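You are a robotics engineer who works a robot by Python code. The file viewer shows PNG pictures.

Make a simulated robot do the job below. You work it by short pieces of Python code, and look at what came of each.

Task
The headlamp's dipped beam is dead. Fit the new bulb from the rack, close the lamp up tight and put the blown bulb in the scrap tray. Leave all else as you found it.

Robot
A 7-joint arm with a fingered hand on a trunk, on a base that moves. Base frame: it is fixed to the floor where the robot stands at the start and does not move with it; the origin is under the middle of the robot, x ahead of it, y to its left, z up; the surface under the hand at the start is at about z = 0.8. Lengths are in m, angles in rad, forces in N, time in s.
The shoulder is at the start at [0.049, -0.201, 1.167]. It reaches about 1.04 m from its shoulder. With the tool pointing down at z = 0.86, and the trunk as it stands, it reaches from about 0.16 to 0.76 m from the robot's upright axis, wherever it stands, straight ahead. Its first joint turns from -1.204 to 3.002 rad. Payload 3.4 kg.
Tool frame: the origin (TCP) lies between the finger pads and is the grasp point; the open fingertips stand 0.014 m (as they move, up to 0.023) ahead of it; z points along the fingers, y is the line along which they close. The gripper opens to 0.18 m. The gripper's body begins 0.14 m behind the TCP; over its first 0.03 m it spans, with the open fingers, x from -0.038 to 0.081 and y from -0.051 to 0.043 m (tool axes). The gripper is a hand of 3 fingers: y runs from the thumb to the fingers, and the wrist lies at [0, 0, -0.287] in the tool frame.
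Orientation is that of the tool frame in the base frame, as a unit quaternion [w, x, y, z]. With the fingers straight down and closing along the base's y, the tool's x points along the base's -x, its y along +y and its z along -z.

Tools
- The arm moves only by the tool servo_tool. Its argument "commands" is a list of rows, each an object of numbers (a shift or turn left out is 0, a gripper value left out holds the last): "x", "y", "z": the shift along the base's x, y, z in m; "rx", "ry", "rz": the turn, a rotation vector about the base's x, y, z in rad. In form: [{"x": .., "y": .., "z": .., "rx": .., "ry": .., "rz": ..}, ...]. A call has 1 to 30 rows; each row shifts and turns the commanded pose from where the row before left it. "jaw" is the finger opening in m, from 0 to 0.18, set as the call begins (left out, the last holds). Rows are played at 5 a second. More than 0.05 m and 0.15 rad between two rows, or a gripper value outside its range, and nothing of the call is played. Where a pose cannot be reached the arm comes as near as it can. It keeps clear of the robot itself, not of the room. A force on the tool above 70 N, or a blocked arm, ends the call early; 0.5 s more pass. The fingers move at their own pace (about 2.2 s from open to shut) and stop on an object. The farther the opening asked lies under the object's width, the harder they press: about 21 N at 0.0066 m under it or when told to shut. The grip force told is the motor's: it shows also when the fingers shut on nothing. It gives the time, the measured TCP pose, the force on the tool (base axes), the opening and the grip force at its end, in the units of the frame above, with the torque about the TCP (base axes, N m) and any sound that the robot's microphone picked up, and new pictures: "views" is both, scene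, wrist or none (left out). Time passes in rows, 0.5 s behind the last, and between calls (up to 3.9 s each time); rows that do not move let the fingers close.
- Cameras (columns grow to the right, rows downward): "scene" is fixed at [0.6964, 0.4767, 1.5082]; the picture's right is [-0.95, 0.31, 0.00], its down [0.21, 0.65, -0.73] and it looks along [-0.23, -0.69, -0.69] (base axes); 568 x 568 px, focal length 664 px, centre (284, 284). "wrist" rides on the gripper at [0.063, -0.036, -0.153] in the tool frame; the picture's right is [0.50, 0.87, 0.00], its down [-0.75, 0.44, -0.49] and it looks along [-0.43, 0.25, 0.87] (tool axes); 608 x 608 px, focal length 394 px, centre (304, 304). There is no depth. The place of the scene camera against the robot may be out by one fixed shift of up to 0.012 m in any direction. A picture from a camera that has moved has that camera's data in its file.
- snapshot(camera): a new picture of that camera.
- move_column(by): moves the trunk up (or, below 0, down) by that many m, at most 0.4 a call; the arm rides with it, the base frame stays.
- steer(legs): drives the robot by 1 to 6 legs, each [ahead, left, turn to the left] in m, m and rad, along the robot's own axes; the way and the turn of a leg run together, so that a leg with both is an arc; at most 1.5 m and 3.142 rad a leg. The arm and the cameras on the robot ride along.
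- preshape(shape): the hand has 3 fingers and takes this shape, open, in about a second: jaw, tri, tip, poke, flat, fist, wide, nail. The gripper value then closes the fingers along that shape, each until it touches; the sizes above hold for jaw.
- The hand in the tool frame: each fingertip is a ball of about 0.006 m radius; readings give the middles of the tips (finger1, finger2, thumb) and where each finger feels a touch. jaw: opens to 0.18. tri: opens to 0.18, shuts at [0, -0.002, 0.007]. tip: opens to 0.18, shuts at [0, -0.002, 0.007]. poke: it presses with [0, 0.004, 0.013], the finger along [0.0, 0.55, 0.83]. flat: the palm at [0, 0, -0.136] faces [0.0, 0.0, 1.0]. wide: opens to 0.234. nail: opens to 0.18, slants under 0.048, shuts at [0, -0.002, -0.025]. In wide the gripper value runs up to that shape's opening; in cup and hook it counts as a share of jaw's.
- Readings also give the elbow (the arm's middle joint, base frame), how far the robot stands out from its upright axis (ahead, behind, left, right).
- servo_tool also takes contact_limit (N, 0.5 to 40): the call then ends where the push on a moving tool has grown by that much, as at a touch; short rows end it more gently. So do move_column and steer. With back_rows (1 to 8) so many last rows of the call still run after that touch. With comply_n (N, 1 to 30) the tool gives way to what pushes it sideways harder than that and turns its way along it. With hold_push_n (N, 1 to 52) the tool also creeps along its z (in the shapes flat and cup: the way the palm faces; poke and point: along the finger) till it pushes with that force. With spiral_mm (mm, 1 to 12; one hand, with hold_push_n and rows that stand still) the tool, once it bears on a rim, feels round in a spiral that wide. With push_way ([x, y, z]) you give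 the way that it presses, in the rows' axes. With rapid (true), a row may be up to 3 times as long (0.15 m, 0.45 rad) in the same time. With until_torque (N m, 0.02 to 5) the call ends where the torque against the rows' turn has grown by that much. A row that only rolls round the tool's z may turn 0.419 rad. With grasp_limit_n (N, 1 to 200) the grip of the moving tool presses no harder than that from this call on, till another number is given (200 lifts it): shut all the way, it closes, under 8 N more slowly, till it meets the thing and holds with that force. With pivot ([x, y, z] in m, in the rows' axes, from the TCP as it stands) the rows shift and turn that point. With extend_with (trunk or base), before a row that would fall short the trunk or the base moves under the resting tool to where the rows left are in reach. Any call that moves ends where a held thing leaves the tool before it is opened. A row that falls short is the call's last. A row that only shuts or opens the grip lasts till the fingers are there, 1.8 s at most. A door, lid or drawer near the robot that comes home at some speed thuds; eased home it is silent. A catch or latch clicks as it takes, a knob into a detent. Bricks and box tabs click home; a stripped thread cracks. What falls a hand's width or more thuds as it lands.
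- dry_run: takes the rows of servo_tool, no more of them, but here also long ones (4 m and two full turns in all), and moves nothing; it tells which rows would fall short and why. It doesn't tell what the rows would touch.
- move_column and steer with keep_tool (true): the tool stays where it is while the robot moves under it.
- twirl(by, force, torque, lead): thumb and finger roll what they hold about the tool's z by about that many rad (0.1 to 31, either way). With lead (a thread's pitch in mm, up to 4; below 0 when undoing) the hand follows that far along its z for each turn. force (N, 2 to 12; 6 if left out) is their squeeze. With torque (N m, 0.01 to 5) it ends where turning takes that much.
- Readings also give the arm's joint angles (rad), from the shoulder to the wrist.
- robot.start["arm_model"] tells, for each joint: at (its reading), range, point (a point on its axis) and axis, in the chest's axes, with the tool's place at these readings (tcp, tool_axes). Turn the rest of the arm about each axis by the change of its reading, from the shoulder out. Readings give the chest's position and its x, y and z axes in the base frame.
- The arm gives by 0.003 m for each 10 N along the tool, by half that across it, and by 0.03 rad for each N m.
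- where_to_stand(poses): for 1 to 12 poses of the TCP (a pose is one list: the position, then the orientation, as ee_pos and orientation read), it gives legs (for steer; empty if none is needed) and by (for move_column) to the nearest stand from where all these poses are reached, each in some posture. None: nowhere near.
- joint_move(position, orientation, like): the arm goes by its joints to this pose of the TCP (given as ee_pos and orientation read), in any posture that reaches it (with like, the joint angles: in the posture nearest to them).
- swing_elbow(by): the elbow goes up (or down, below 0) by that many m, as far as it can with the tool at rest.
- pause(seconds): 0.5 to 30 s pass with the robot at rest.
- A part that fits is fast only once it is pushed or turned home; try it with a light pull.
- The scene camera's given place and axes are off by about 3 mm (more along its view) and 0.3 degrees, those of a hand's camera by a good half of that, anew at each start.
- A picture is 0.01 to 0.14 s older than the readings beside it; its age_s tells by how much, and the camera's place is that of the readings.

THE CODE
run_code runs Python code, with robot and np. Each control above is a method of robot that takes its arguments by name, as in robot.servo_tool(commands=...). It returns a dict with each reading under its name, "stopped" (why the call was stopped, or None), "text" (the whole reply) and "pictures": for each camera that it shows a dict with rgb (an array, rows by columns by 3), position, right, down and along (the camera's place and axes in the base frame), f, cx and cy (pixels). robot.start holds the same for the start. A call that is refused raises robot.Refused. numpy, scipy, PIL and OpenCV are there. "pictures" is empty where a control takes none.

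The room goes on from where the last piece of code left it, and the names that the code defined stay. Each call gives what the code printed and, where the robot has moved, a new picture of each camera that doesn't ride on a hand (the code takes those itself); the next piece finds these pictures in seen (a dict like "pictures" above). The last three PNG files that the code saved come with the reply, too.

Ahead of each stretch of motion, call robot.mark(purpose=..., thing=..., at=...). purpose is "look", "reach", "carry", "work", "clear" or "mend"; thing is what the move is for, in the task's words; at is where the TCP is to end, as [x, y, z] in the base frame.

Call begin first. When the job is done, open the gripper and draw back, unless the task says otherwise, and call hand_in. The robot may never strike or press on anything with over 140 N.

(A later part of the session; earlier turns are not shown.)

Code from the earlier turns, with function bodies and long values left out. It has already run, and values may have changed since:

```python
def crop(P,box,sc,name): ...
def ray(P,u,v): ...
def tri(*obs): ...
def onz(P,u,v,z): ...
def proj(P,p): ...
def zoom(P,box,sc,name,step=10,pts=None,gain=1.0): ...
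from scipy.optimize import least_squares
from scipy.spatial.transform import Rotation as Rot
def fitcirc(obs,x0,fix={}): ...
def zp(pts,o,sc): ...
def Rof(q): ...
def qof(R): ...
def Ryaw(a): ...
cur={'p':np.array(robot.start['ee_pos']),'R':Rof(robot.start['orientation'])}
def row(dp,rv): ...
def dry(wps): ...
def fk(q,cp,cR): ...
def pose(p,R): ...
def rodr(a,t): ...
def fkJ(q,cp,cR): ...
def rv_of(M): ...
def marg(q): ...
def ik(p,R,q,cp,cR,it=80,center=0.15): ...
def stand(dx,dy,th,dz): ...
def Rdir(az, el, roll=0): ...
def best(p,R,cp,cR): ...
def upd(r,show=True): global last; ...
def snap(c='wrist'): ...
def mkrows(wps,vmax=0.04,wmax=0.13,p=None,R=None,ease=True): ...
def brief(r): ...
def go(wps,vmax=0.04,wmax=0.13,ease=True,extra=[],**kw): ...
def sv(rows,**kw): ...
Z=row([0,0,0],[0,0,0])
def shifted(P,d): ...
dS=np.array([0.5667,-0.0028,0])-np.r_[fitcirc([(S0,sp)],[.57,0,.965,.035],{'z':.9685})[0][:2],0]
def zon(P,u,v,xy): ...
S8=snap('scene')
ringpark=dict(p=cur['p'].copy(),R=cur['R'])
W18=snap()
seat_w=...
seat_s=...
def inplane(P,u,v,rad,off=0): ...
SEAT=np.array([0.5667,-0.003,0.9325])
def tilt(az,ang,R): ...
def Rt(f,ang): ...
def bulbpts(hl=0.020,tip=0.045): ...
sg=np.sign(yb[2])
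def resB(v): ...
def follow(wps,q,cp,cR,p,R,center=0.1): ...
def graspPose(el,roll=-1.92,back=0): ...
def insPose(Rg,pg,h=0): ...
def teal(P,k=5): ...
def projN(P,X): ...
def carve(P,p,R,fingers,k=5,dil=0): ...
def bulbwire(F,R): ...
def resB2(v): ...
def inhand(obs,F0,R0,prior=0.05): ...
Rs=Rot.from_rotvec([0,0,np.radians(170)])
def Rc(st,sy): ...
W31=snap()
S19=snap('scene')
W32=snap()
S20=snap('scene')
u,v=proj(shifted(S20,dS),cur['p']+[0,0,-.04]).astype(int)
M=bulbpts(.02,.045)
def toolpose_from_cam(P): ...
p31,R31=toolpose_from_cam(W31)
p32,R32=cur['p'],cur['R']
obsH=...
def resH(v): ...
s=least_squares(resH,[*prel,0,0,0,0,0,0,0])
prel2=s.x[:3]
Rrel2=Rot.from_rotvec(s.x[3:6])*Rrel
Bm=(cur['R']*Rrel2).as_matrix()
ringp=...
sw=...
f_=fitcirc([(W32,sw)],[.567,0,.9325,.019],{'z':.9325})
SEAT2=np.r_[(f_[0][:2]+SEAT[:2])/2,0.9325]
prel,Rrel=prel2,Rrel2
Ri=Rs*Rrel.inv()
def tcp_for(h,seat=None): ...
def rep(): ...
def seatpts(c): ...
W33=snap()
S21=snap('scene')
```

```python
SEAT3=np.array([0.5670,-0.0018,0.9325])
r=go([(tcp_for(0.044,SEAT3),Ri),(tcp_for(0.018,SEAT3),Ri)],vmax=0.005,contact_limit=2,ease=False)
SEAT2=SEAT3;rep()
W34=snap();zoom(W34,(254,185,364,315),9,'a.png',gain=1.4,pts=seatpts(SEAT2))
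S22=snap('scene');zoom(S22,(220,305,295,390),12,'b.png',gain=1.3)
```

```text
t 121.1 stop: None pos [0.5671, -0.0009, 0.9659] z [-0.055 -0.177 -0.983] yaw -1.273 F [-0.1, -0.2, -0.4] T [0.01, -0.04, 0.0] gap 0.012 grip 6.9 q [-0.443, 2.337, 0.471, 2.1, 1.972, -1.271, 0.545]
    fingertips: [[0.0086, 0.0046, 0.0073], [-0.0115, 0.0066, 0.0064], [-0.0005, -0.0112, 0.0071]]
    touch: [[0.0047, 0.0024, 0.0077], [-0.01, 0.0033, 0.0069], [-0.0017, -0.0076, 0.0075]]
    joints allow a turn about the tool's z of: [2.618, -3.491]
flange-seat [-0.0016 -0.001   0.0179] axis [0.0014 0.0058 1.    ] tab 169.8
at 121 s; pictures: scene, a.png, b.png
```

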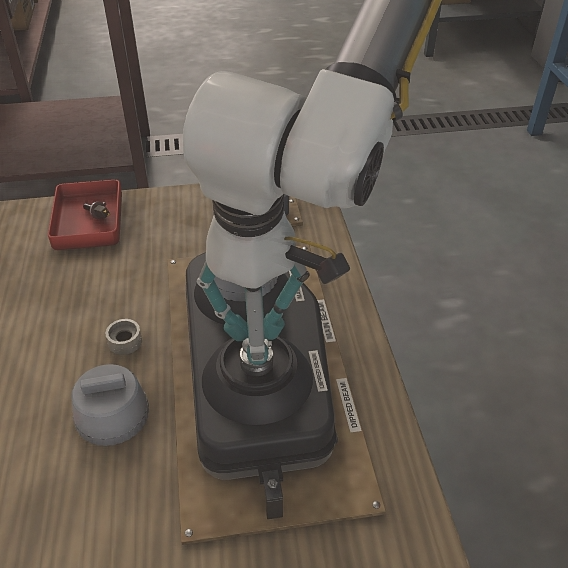

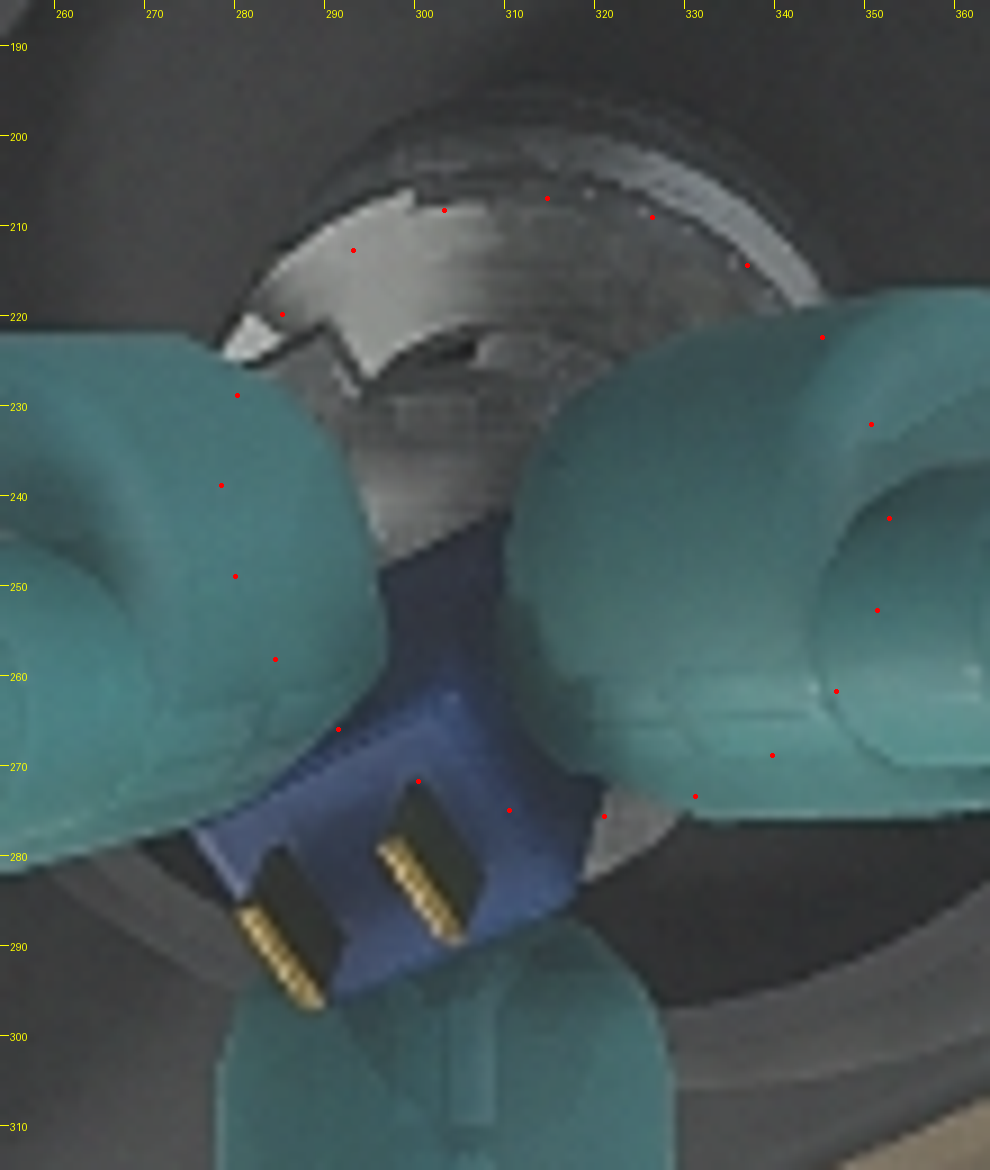

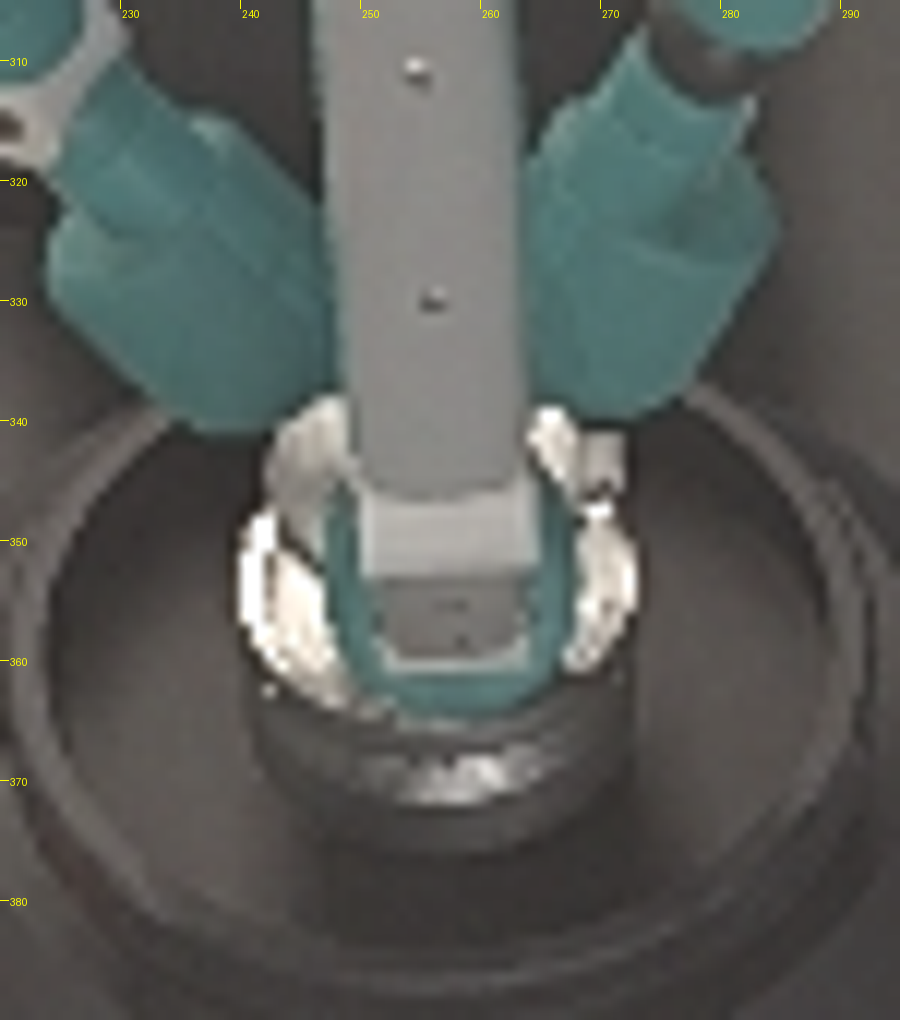

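```python
robot.mark(purpose='work',thing='new bulb',at=list(tcp_for(0)))
r=sv([row([0,0,-0.003],[0,0,0])]*4+[row([0,0,-0.0015],[0,0,0])]*7,contact_limit=2.5)
rep()
W35=snap();zoom(W35,(254,195,364,315),9,'a.png',gain=1.5)
S23=snap('scene');zoom(S23,(220,305,295,390),12,'b.png',gain=1.3)
```

```text
t 123.3 stop: stopped in row 8: the force on the tool changed by as much as was asked; the commanded pose now lies on the row's line, as far along as the tool got pos [0.5682, -0.0015, 0.9506] z [-0.054 -0.176 -0.983] yaw -1.273 F [-0.3, 2.6, 0.9] T [0.0, 0.01, 0.01] gap 0.0131 grip 8.3 q [-0.464, 2.334, 0.459, 2.11, 1.948, -1.244, 0.557]
    fingertips: [[0.009, 0.0039, 0.0059], [-0.0109, 0.0071, 0.0065], [-0.0007, -0.0097, 0.0064]]
    touch: [[0.0046, 0.0024, 0.0072], [-0.0103, 0.0031, 0.0073], [-0.0026, -0.0068, 0.0063]]
    joints allow a turn about the tool's z of: [2.443, -3.491]
    stopped in row 8: the force on the tool changed by as much as was asked; the commanded pose now lies on the row's line, as far along as the tool got
flange-seat [-0.0005 -0.0016  0.0026] axis [0.0002 0.0042 1.    ] tab 169.8
at 123 s; pictures: scene, a.png, b.png
```

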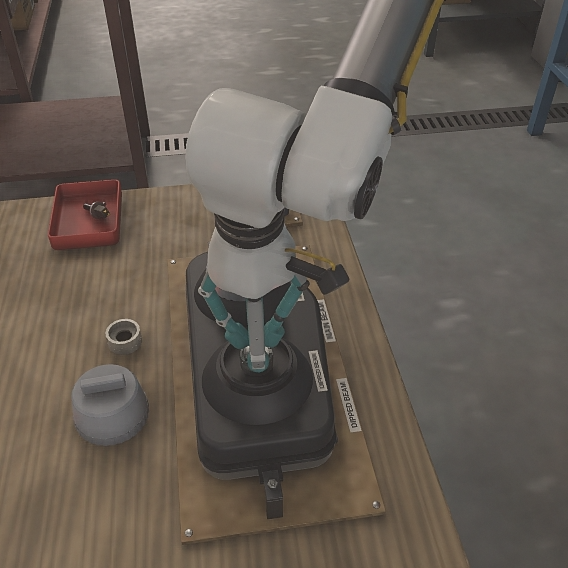

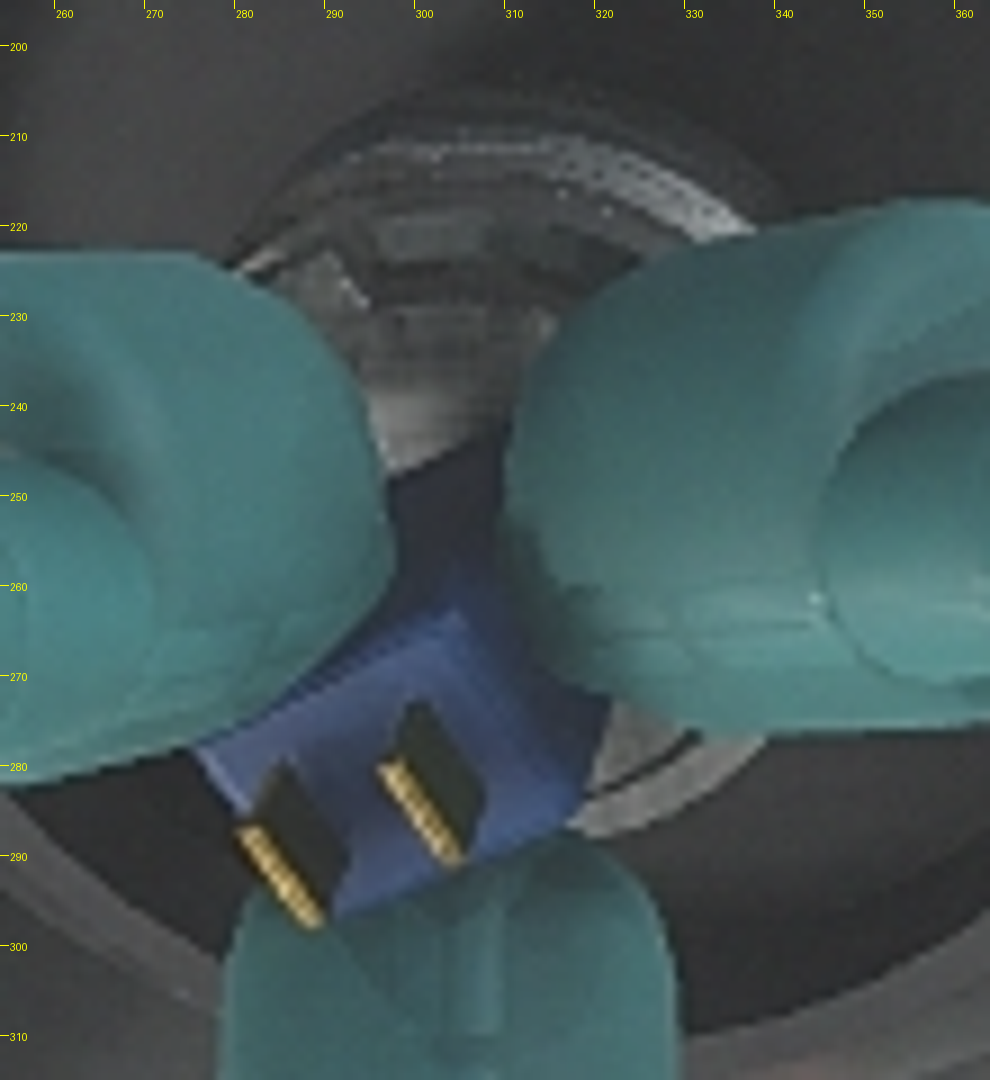

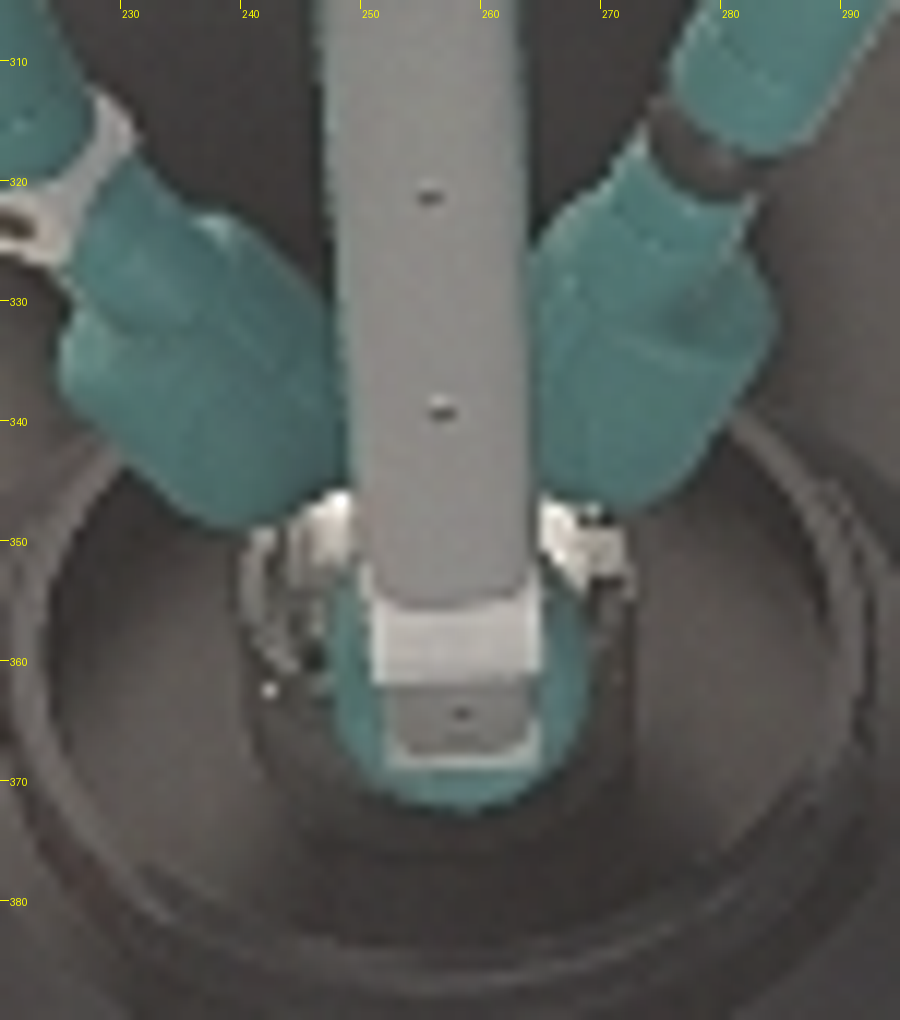

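```python
r=sv([row([0,0.0008,-0.0005],[0,0,0])]+[row([0,0,-0.001],[0,0,0])]*5,contact_limit=4)
rep()
W36=snap();zoom(W36,(254,195,364,315),9,'a.png',gain=1.5)
```

```text
t 125.0 stop: stopped in row 6: the force on the tool changed by as much as was asked; the commanded pose now lies on the row's line, as far along as the tool got pos [0.5685, -0.001, 0.9501] z [-0.054 -0.176 -0.983] yaw -1.273 F [0.6, 2.6, 2.8] T [0.0, -0.01, 0.02] gap 0.013 grip 10.1 q [-0.468, 2.335, 0.459, 2.108, 1.948, -1.243, 0.557]
    fingertips: [[0.008, 0.0043, 0.0059], [-0.0109, 0.0054, 0.0065], [-0.0007, -0.0097, 0.0064]]
    touch: [[0.0046, 0.0021, 0.0073], [-0.0103, 0.0027, 0.0065], [-0.0014, -0.007, 0.0057]]
    joints allow a turn about the tool's z of: [2.443, -3.491]
    stopped in row 6: the force on the tool changed by as much as was asked; the commanded pose now lies on the row's line, as far along as the tool got
flange-seat [-0.0002 -0.0011  0.0021] axis [0.0002 0.0042 1.    ] tab 169.8
at 125 s; pictures: scene, a.png
```

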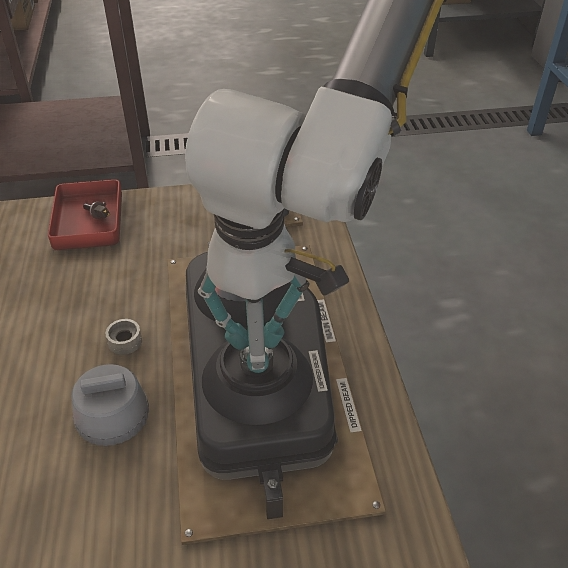

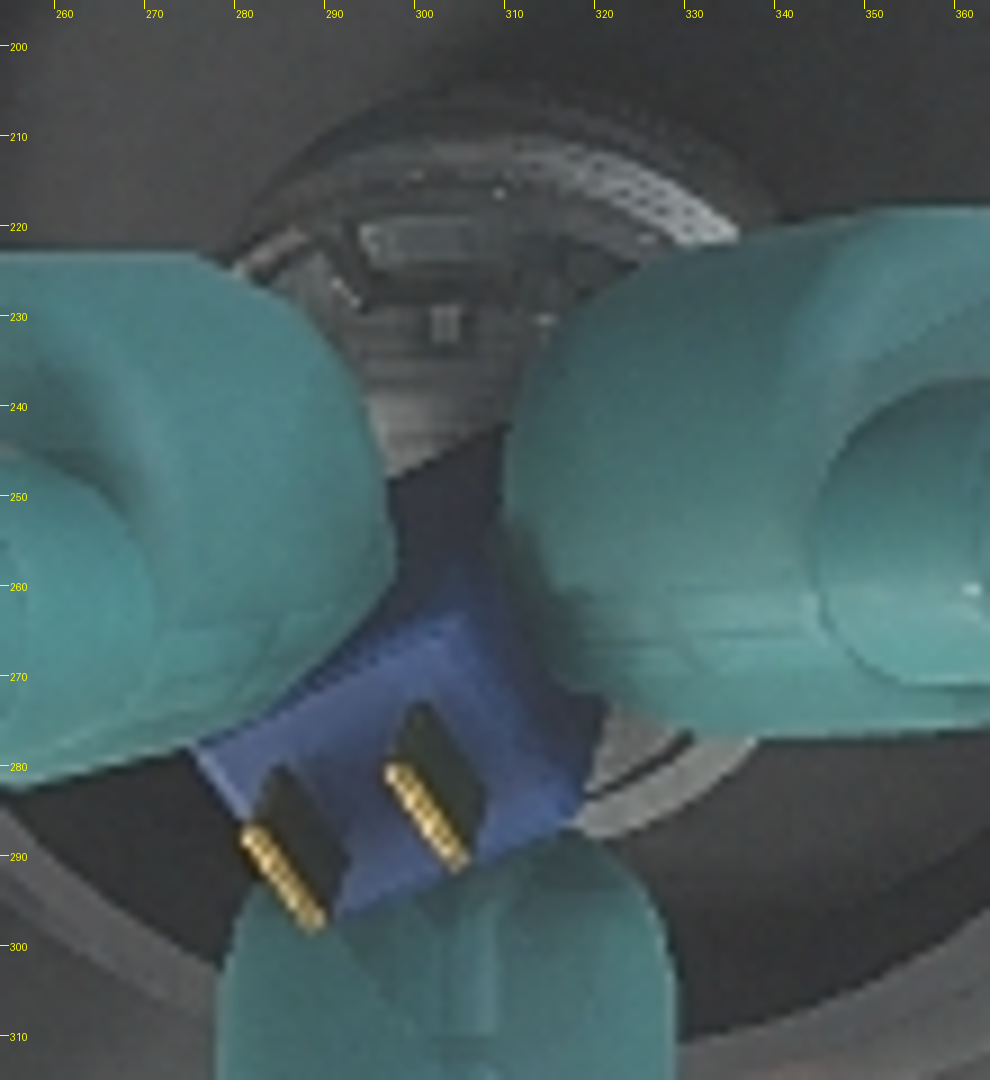

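```python
robot.mark(purpose='clear',thing='new bulb',at=[0.57,0.0,0.995])
r=sv([Z,Z,Z]+mkrows([(cur['p']+[0.001,0.003,0.042],cur['R'])],vmax=0.016),jaw=0.05)
W37=snap();zoom(W37,(254,175,374,295),9,'a.png',gain=1.4)
S24=snap('scene');zoom(S24,(225,322,289,386),16,'b.png',gain=1.3)
```

```text
t 128.0 stop: None pos [0.568, 0.0019, 0.9934] z [-0.06  -0.174 -0.983] yaw -1.278 F [-1.2, 0.6, 0.1] T [0.0, 0.01, 0.02] gap 0.0497 grip 0.1 q [-0.408, 2.346, 0.497, 2.072, 2.032, -1.323, 0.513]
    fingertips: [[0.027, 0.016, 0.0073], [-0.0275, 0.0152, 0.0069], [0.0005, -0.0316, 0.0074]]
    joints allow a turn about the tool's z of: [2.618, -3.491]
at 128 s; pictures: scene, a.png, b.png
```

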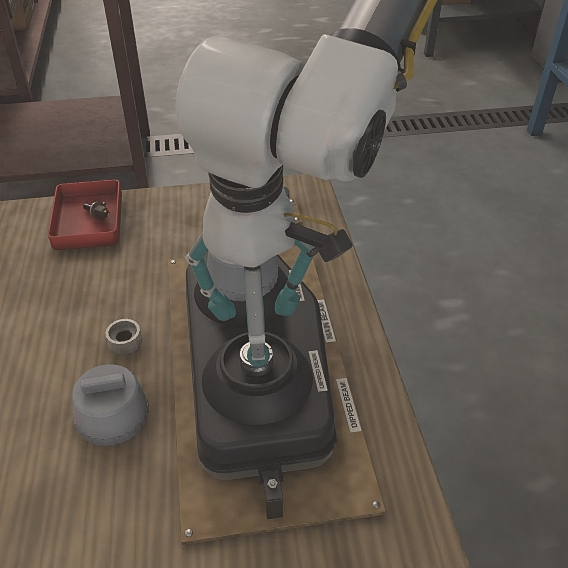

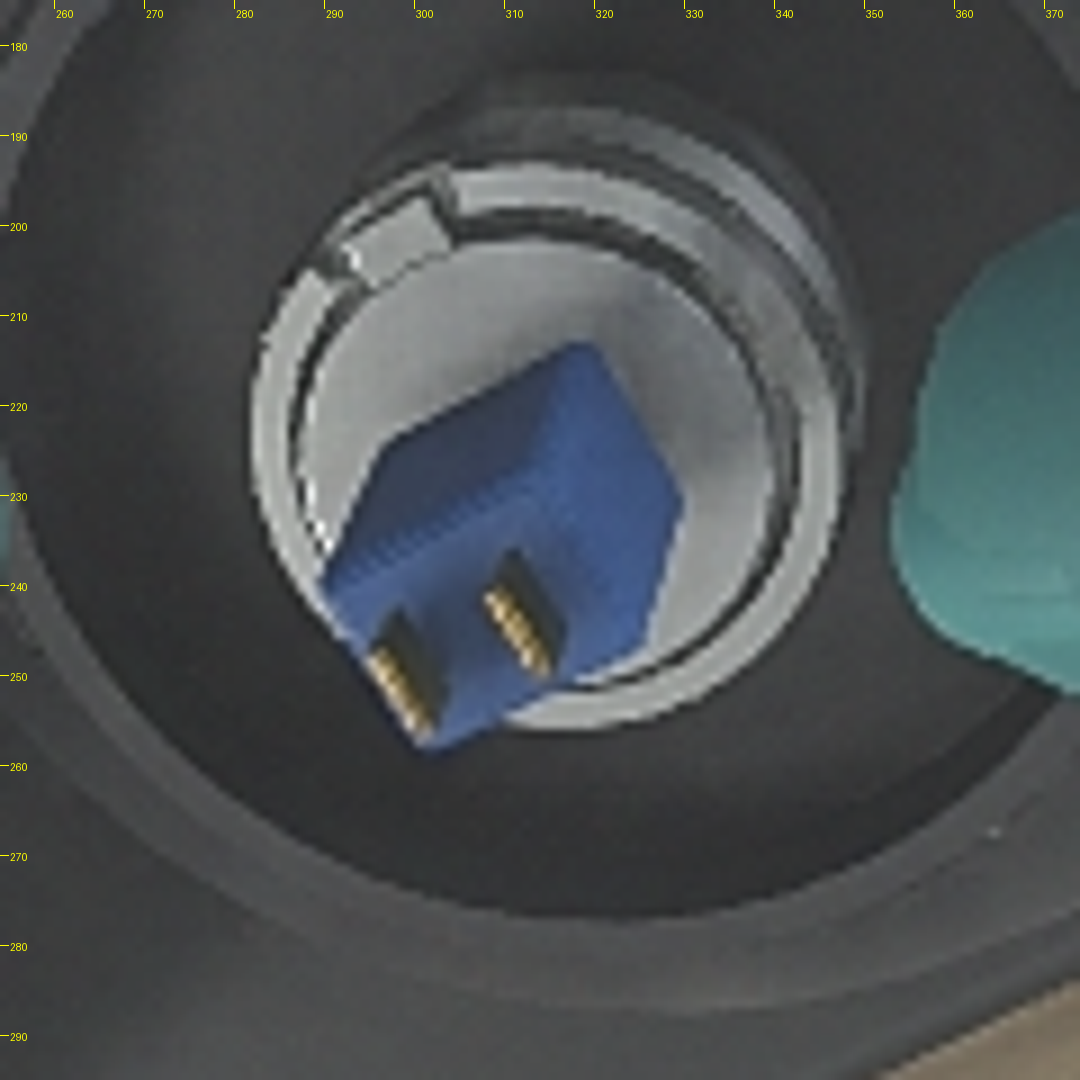

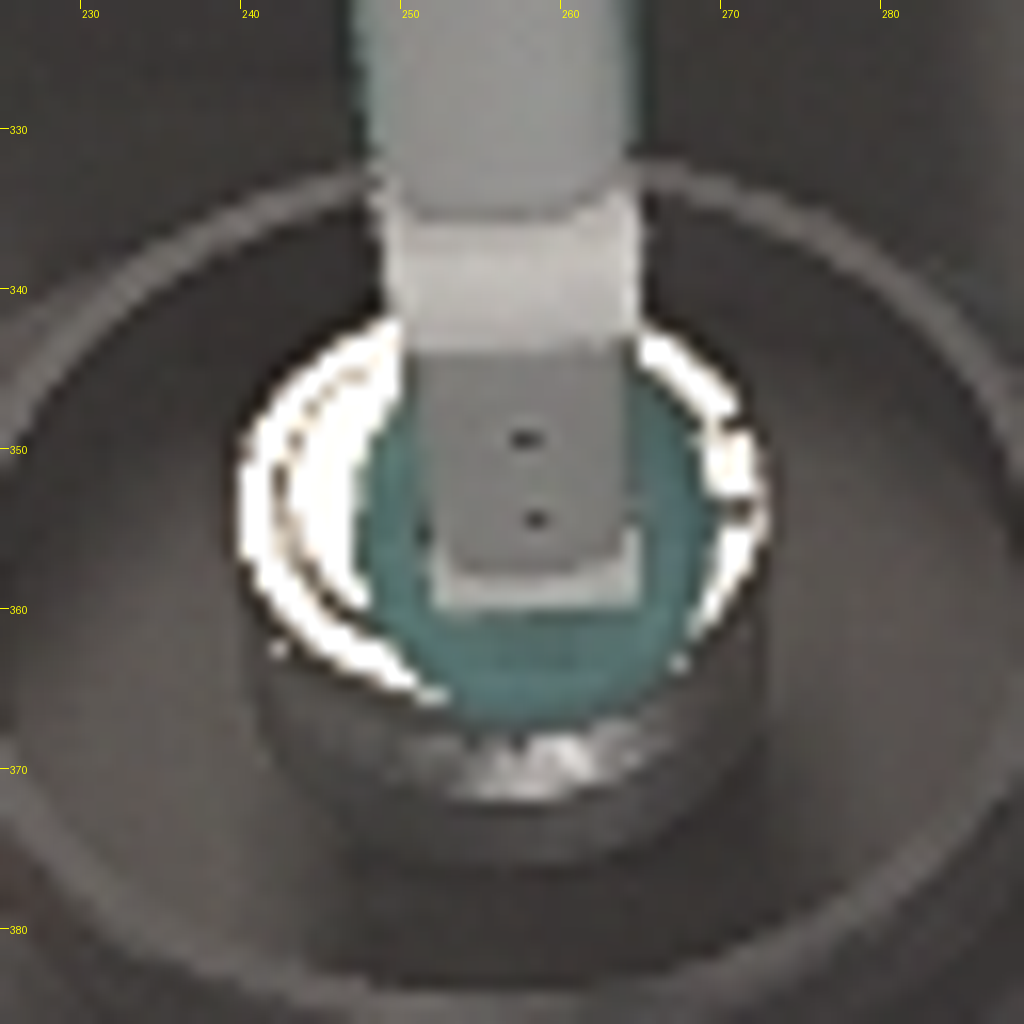

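```python
RPk=ringpark['p'][:2]
robot.mark(purpose='reach',thing='retaining ring',at=[*RPk,0.823])
wps=[((0.59,-0.015,1.01),Ryaw(-0.85)),((0.66,-0.08,1.0),Ryaw(-0.1)),((0.70,-0.165,0.94),Ryaw(0.7)),((*RPk,0.89),Ryaw(1.15)),((*RPk,0.86),Ryaw(1.25))]
d=dry(wps+[((*RPk,0.822),Ryaw(1.25))]);print(d['text'])
if d['text'].startswith('every'):
    r=go(wps,vmax=0.035,wmax=0.145,jaw=0.068,grasp_limit_n=200)
    W38=snap();zoom(W38,(224,160,384,320),7,'a.png',gain=1.4,pts=[(RPk[0]+.0238*np.cos(a),RPk[1]+.0238*np.sin(a),.8235) for a in np.arange(0,6.28,.3)])
    S25=snap('scene');zoom(S25,(225,322,289,386),14,'b.png',gain=1.3)
```

```text
every row is in reach
fingertips at the last pose, as now bent (base frame): [[0.687, -0.208, 0.814], [0.704, -0.157, 0.814], [0.741, -0.197, 0.813]]
t 132.9 stop: None pos [0.7099, -0.1869, 0.8597] z [-0.001  0.004 -1.   ] yaw 1.255 F [-0.5, -0.5, 0.2] T [-0.01, 0.01, 0.02] gap 0.068 grip 0.1 q [-1.044, 2.217, 0.778, 1.243, 1.967, -1.253, -2.676]
    fingertips: [[0.035, 0.02, 0.0065], [-0.0346, 0.0202, 0.0069], [-0.0001, -0.0413, 0.0079]]
    joints allow a turn about the tool's z of: [5.934, -0.349]
at 133 s; pictures: scene, a.png, b.png
```

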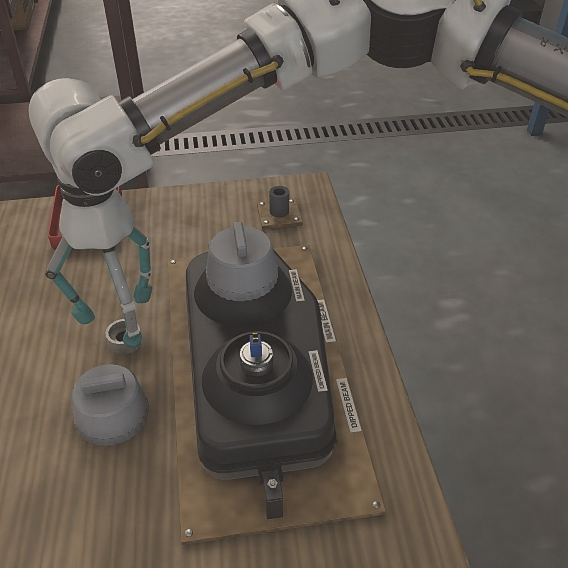

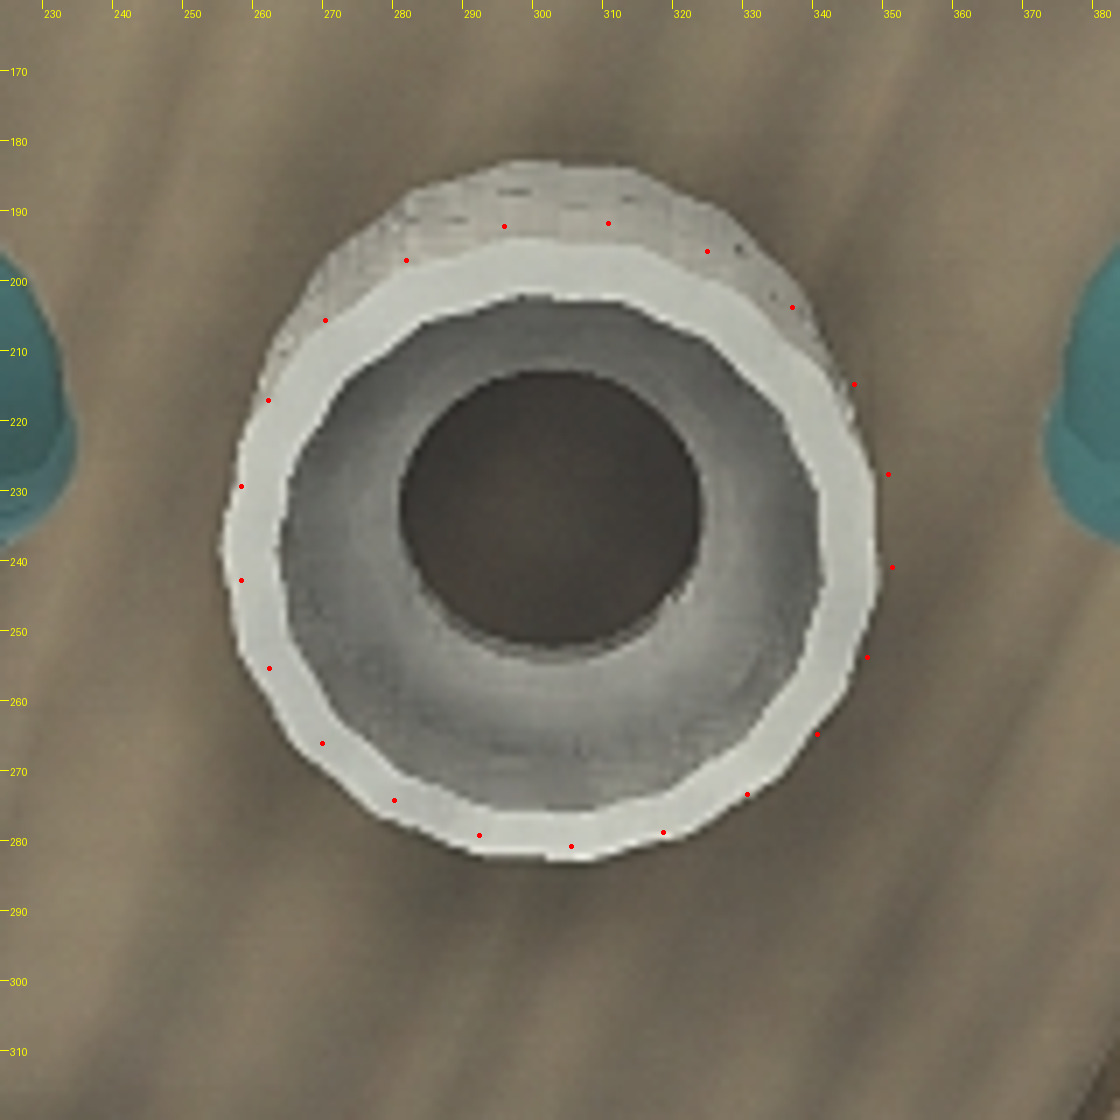

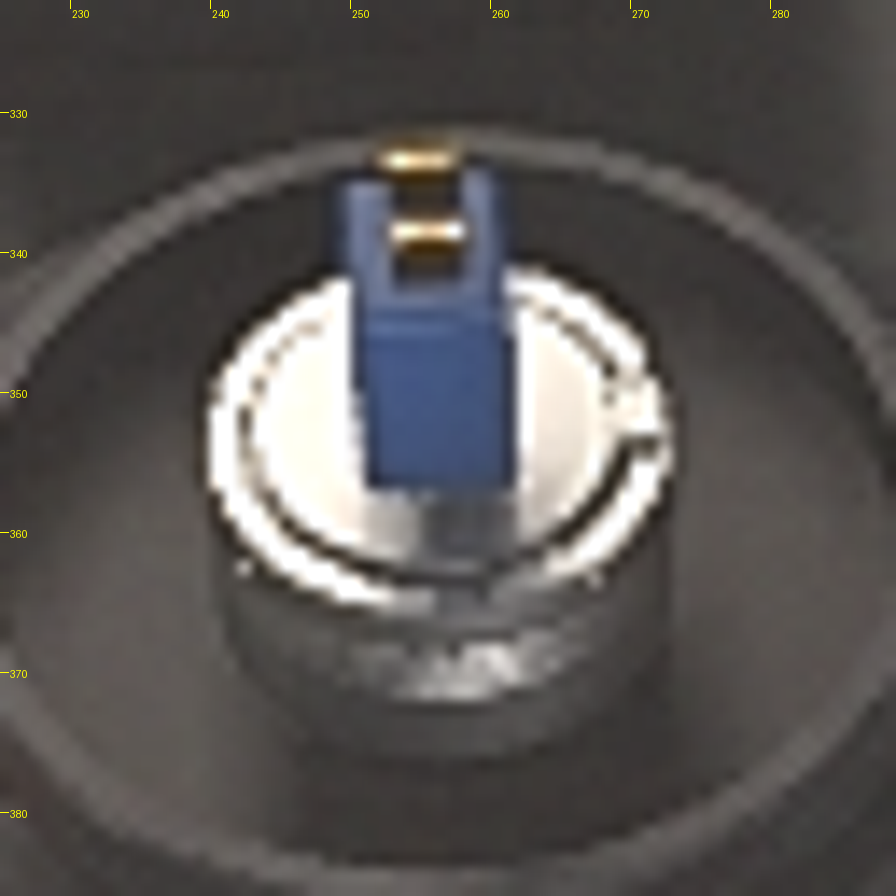

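```python
def rel(Wp,seatpx,wc,Sp,sc_):
    c=fitcirc([(Wp,seatpx)],[.567,0,.9325,.019],{'z':.9325})[0];Wc=shifted(Wp,np.r_[SEAT[:2]-c[:2],0])
    c=fitcirc([(Sp,seat_s)],[.567,0,.9325,.019],{'z':.9325})[0];Sc=shifted(Sp,np.r_[SEAT[:2]-c[:2],0])
    p,e=tri((Wc,*wc),(Sc,*sc_));return p-SEAT,e
print('old',rel(W18,seat_w,(308.75,243.4),S8,(255.4,340.8)))
sw37=zp([(250,420),(285,290),(530,162),(680,205),(790,310),(840,440),(810,580),(720,680),(580,728),(285,560)],(254,175),9)
print('new',rel(W37,sw37,(307.4,243.4),S25,(255.6,339.9)))
rw38=zp([(220,545),(270,385),(400,272),(550,240),(700,280),(825,385),(879,570),(835,705),(700,830),(560,862),(410,825),(280,720)],(224,160),7)
f_=fitcirc([(W38,rw38)],[.71,-.19,.8235,.024],{'z':.8235});print(f_)
tg_=np.r_[f_[0][:2],0.8225]
r=go([(tg_,Ryaw(1.25))],vmax=0.012,contact_limit=4)
e=tg_-cur['p'];print(e)
r=sv([row([e[0]*.5,e[1]*.5,0],[0,0,0]),Z,Z],jaw=0.03)
W39=snap(); zoom(W39,(184,160,424,400),4,'b.png',gain=1.3)
```

```text
old (array([0.0008, 0.0005, 0.0214]), [0.0001, 0.0001])
new (array([ 0.0003, -0.0006,  0.0216]), [0.0001, 0.0001])
(array([ 0.7112, -0.1866,  0.8235,  0.0238]), np.float64(0.00043221104779100905))
t 134.8 stop: None pos [0.71, -0.1861, 0.8243] z [-0.004  0.005 -1.   ] yaw 1.247 F [-0.3, 0.8, 0.3] T [-0.01, -0.01, -0.01] gap 0.068 grip 0.1 q [-1.117, 2.231, 0.782, 1.215, 1.972, -1.196, -2.677]
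    fingertips: [[0.035, 0.02, 0.0065], [-0.0346, 0.0202, 0.0069], [-0.0001, -0.0413, 0.0079]]
    joints allow a turn about the tool's z of: [5.934, -0.175]
[ 0.0012 -0.0005 -0.0018]
t 136.2 stop: None pos [0.7121, -0.1872, 0.822] z [-0.002  0.003 -1.   ] yaw 1.247 F [-0.2, 0.7, 0.8] T [0.02, 0.01, -0.01] gap 0.0427 grip 21.3 q [-1.122, 2.232, 0.782, 1.21, 1.972, -1.196, -2.679]
    mean force: [-0.02, 0.17, -0.33]
    fingertips: [[0.0234, 0.0146, 0.0066], [-0.0225, 0.0139, 0.0071], [0.0, -0.0238, 0.0062]]
    touch: [[0.0217, 0.0123, 0.0076], [-0.0208, 0.0133, 0.0061], [0.0005, -0.021, 0.0062]]
    joints allow a turn about the tool's z of: [5.934, -0.175]
at 136 s; pictures: scene, b.png
```

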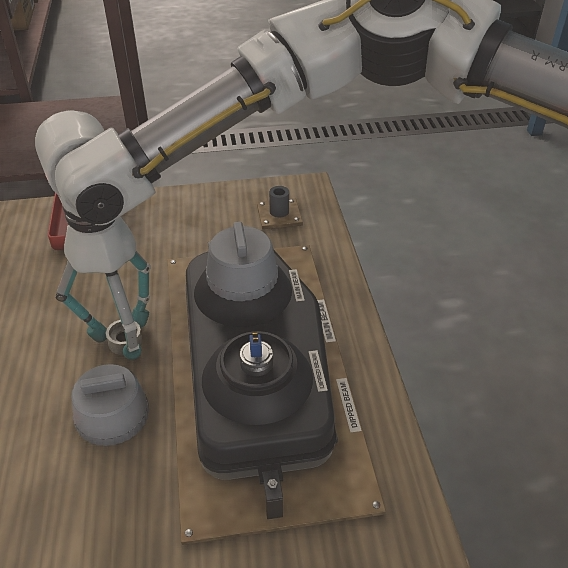

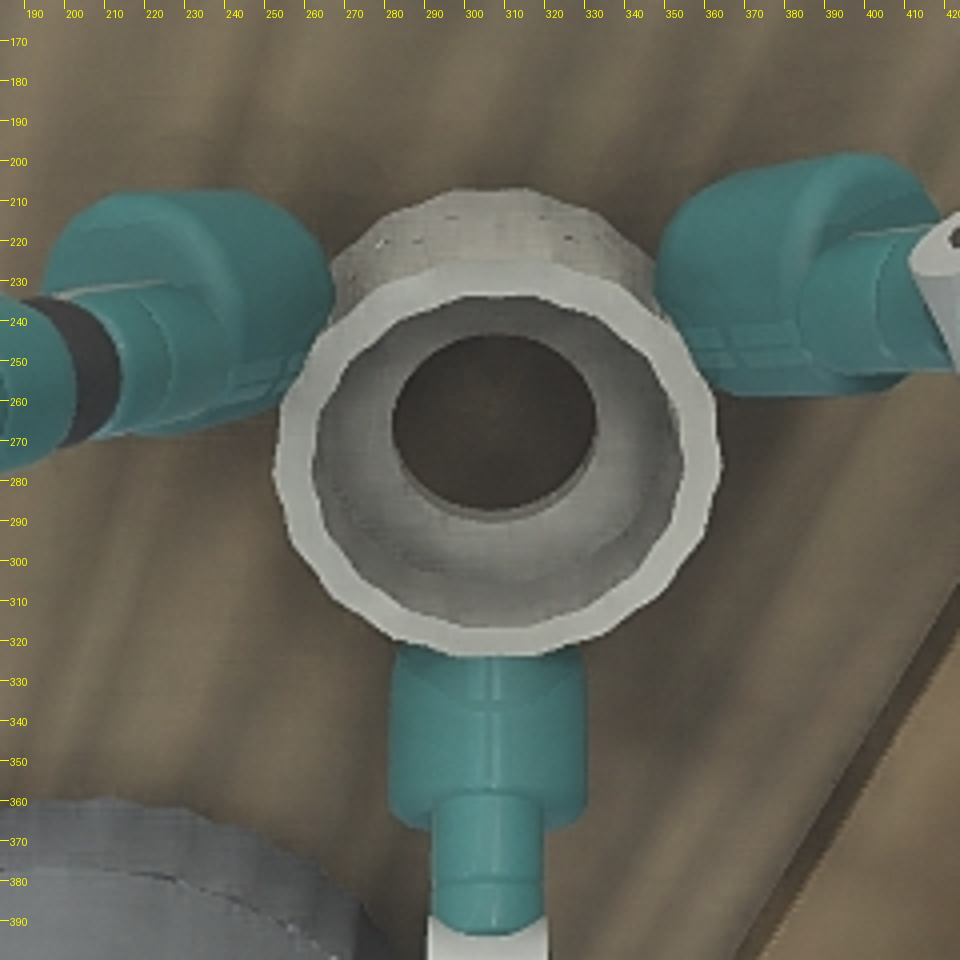

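```python
offR=np.array([0.0003,0.002,0]);YS=1.55
C=np.array([0.5669,-0.003])
tr=np.r_[C,0]-Ryaw(YS).apply(offR)
robot.mark(purpose='carry',thing='retaining ring',at=[tr[0],tr[1],0.948])
x,y=cur['p'][:2]
r=go([((x,y,0.88),Ryaw(1.25)),((0.70,-0.16,0.95),Ryaw(1.25)),((0.65,-0.065,1.005),Ryaw(1.35)),((0.585,-0.012,1.005),Ryaw(1.5)),((tr[0],tr[1],0.997),Ryaw(YS)),((tr[0],tr[1],0.986),Ryaw(YS))],vmax=0.03)
W40=snap(); zoom(W40,(224,160,394,340),6,'a.png',gain=1.4,pts=seatpts(np.r_[C,.9325]))
S26=snap('scene');zoom(S26,(215,295,300,385),11,'b.png',gain=1.3)
print(cur['p']+cur['R'].apply(offR))
```

```text
t 140.1 stop: None pos [0.5699, -0.0038, 0.9858] z [ 0.  0. -1.] yaw 1.554 F [0.3, -0.1, 0.1] T [0.03, 0.0, -0.02] gap 0.0428 grip 20.5 q [-0.534, 2.025, 0.756, 2.086, 1.915, -1.457, -2.334]
    fingertips: [[0.0234, 0.0146, 0.0066], [-0.0225, 0.0139, 0.0071], [0.0, -0.0238, 0.0062]]
    touch: [[0.0208, 0.0116, 0.0073], [-0.0198, 0.0133, 0.0057], [-0.0002, -0.0209, 0.0053]]
    joints allow a turn about the tool's z of: [5.585, -0.698]
[ 0.5679 -0.0041  0.9858]
at 140 s; pictures: scene, a.png, b.png
```

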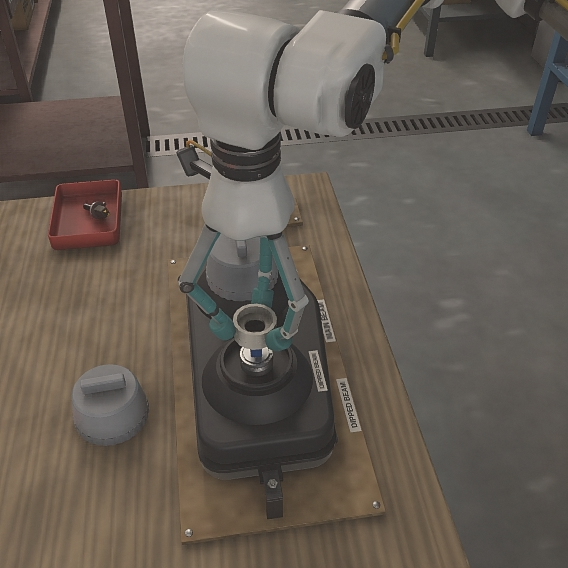

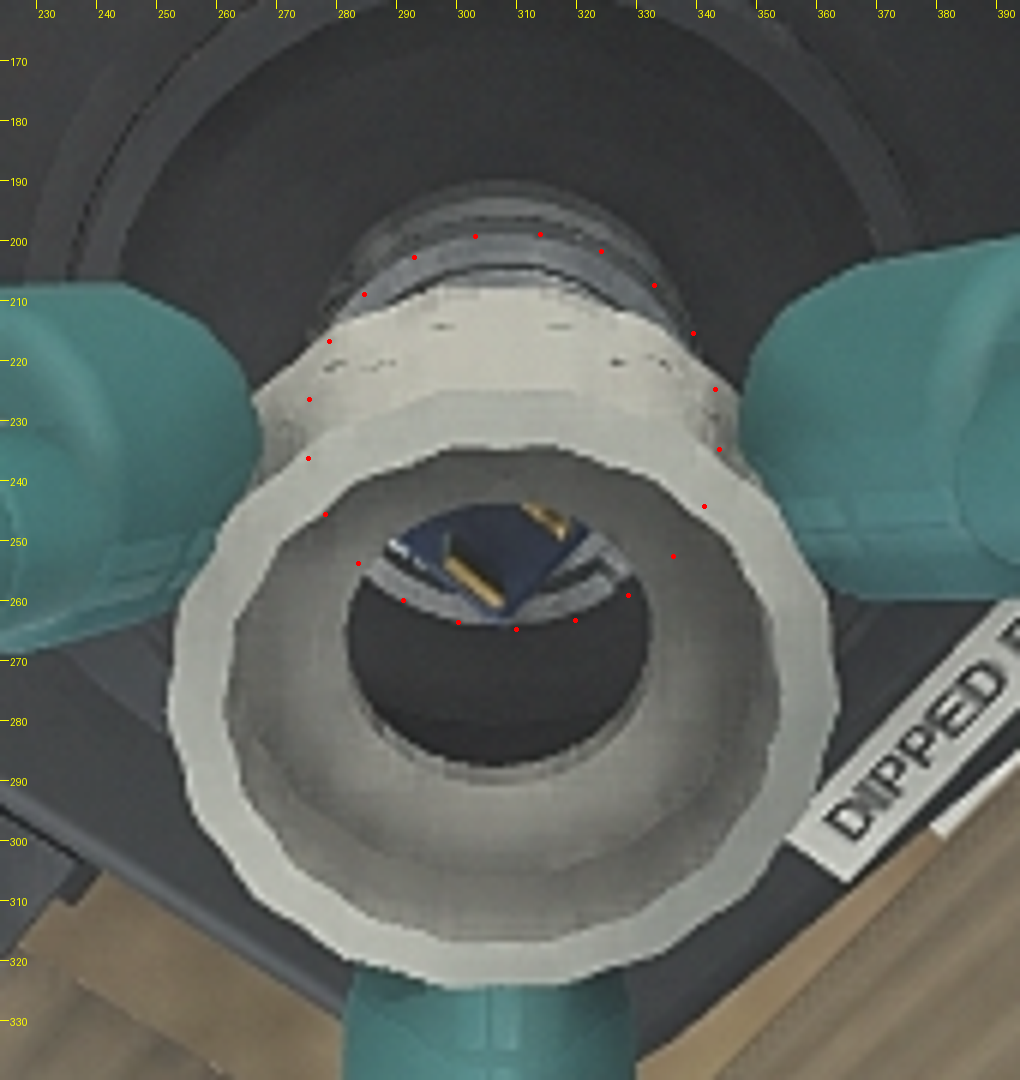

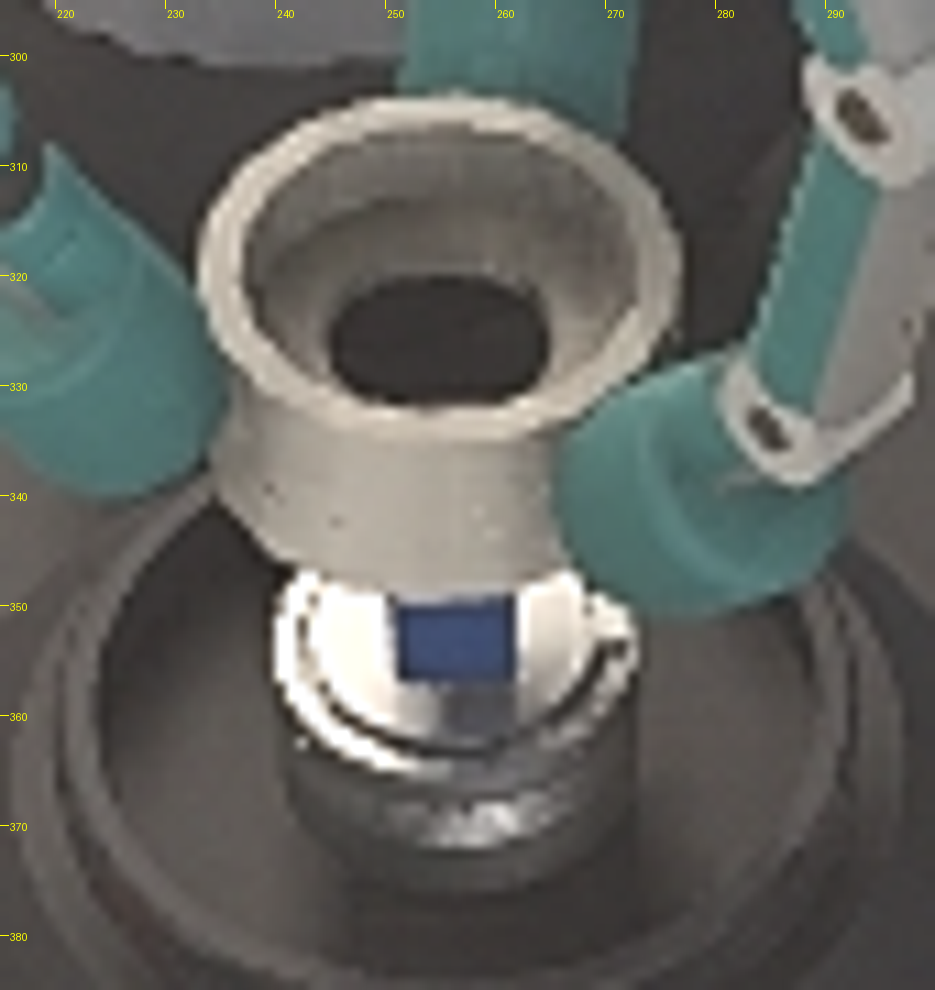

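```python
rw40=zp([(167,708),(215,540),(350,425),(510,390),(670,420),(795,530),(838,708),(790,850),(650,958),(500,990),(340,955),(215,850)],(224,160),6)
rs26=zp([(198,265),(250,160),(440,93),(610,140),(682,265),(630,370),(450,437),(260,385)],(215,295),11)
sw40=zp([(365,297),(420,252),(500,234),(590,250),(655,290),(362,578),(420,612),(495,626),(570,612),(628,582)],(224,160),6)
c=fitcirc([(W40,sw40)],[.567,0,.9325,.019],{'z':.9325,'r':.0188});print(c);Wc=shifted(W40,np.r_[SEAT[:2]-c[0][:2],0])
c2=fitcirc([(S26,seat_s)],[.567,0,.9325,.019],{'z':.9325})[0];Sc=shifted(S26,np.r_[SEAT[:2]-c2[:2],0])
f_=fitcirc([(Wc,rw40),(Sc,rs26)],[.567,0,.987,.024]);print(f_,f_[0][:2]-SEAT[:2])
f2=fitcirc([(Wc,rw40)],[.567,0,.987,.024],{'r':.0238});print(f2,f2[0][:2]-SEAT[:2])
```

```text
(array([ 0.5677, -0.0027,  0.9325,  0.0188]), np.float64(0.0007407308202724908))
(array([ 0.567 , -0.0026,  0.9892,  0.0236]), np.float64(0.00033933262351533433)) [0.0003 0.0004]
(array([ 0.5667, -0.0021,  0.988 ,  0.0238]), np.float64(0.0002911928539537298)) [0.     0.0009]
at 140 s; pictures: none, as the robot has not moved
```

```python
r=sv([row([0,-0.0005,-0.004],[0,0,0])]+[row([0,0,-0.004],[0,0,0])]*7+[row([0,0,-0.002],[0,0,0])]*6,contact_limit=2.5)
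W41=snap(); zoom(W41,(224,160,394,340),6,'a.png',gain=1.4)
S27=snap('scene');zoom(S27,(215,305,300,395),11,'b.png',gain=1.3)
```

```text
t 143.4 stop: stopped in row 14: the force on the tool changed by as much as was asked; the commanded pose now lies on the row's line, as far along as the tool got pos [0.5685, -0.0033, 0.9474] z [-0.003  0.    -1.   ] yaw 1.554 F [-2.1, -0.9, -2.8] T [0.02, 0.11, -0.01] gap 0.0426 grip 21.3 q [-0.585, 2.016, 0.714, 2.112, 1.852, -1.386, -2.32]
    fingertips: [[0.0234, 0.0146, 0.0066], [-0.023, 0.0146, 0.0062], [0.0, -0.0244, 0.0063]]
    touch: [[0.0196, 0.0123, 0.0071], [-0.0198, 0.012, 0.0061], [-0.0002, -0.0207, 0.0056]]
    joints allow a turn about the tool's z of: [5.585, -0.698]
    stopped in row 14: the force on the tool changed by as much as was asked; the commanded pose now lies on the row's line, as far along as the tool got
at 143 s; pictures: scene, a.png, b.png
```

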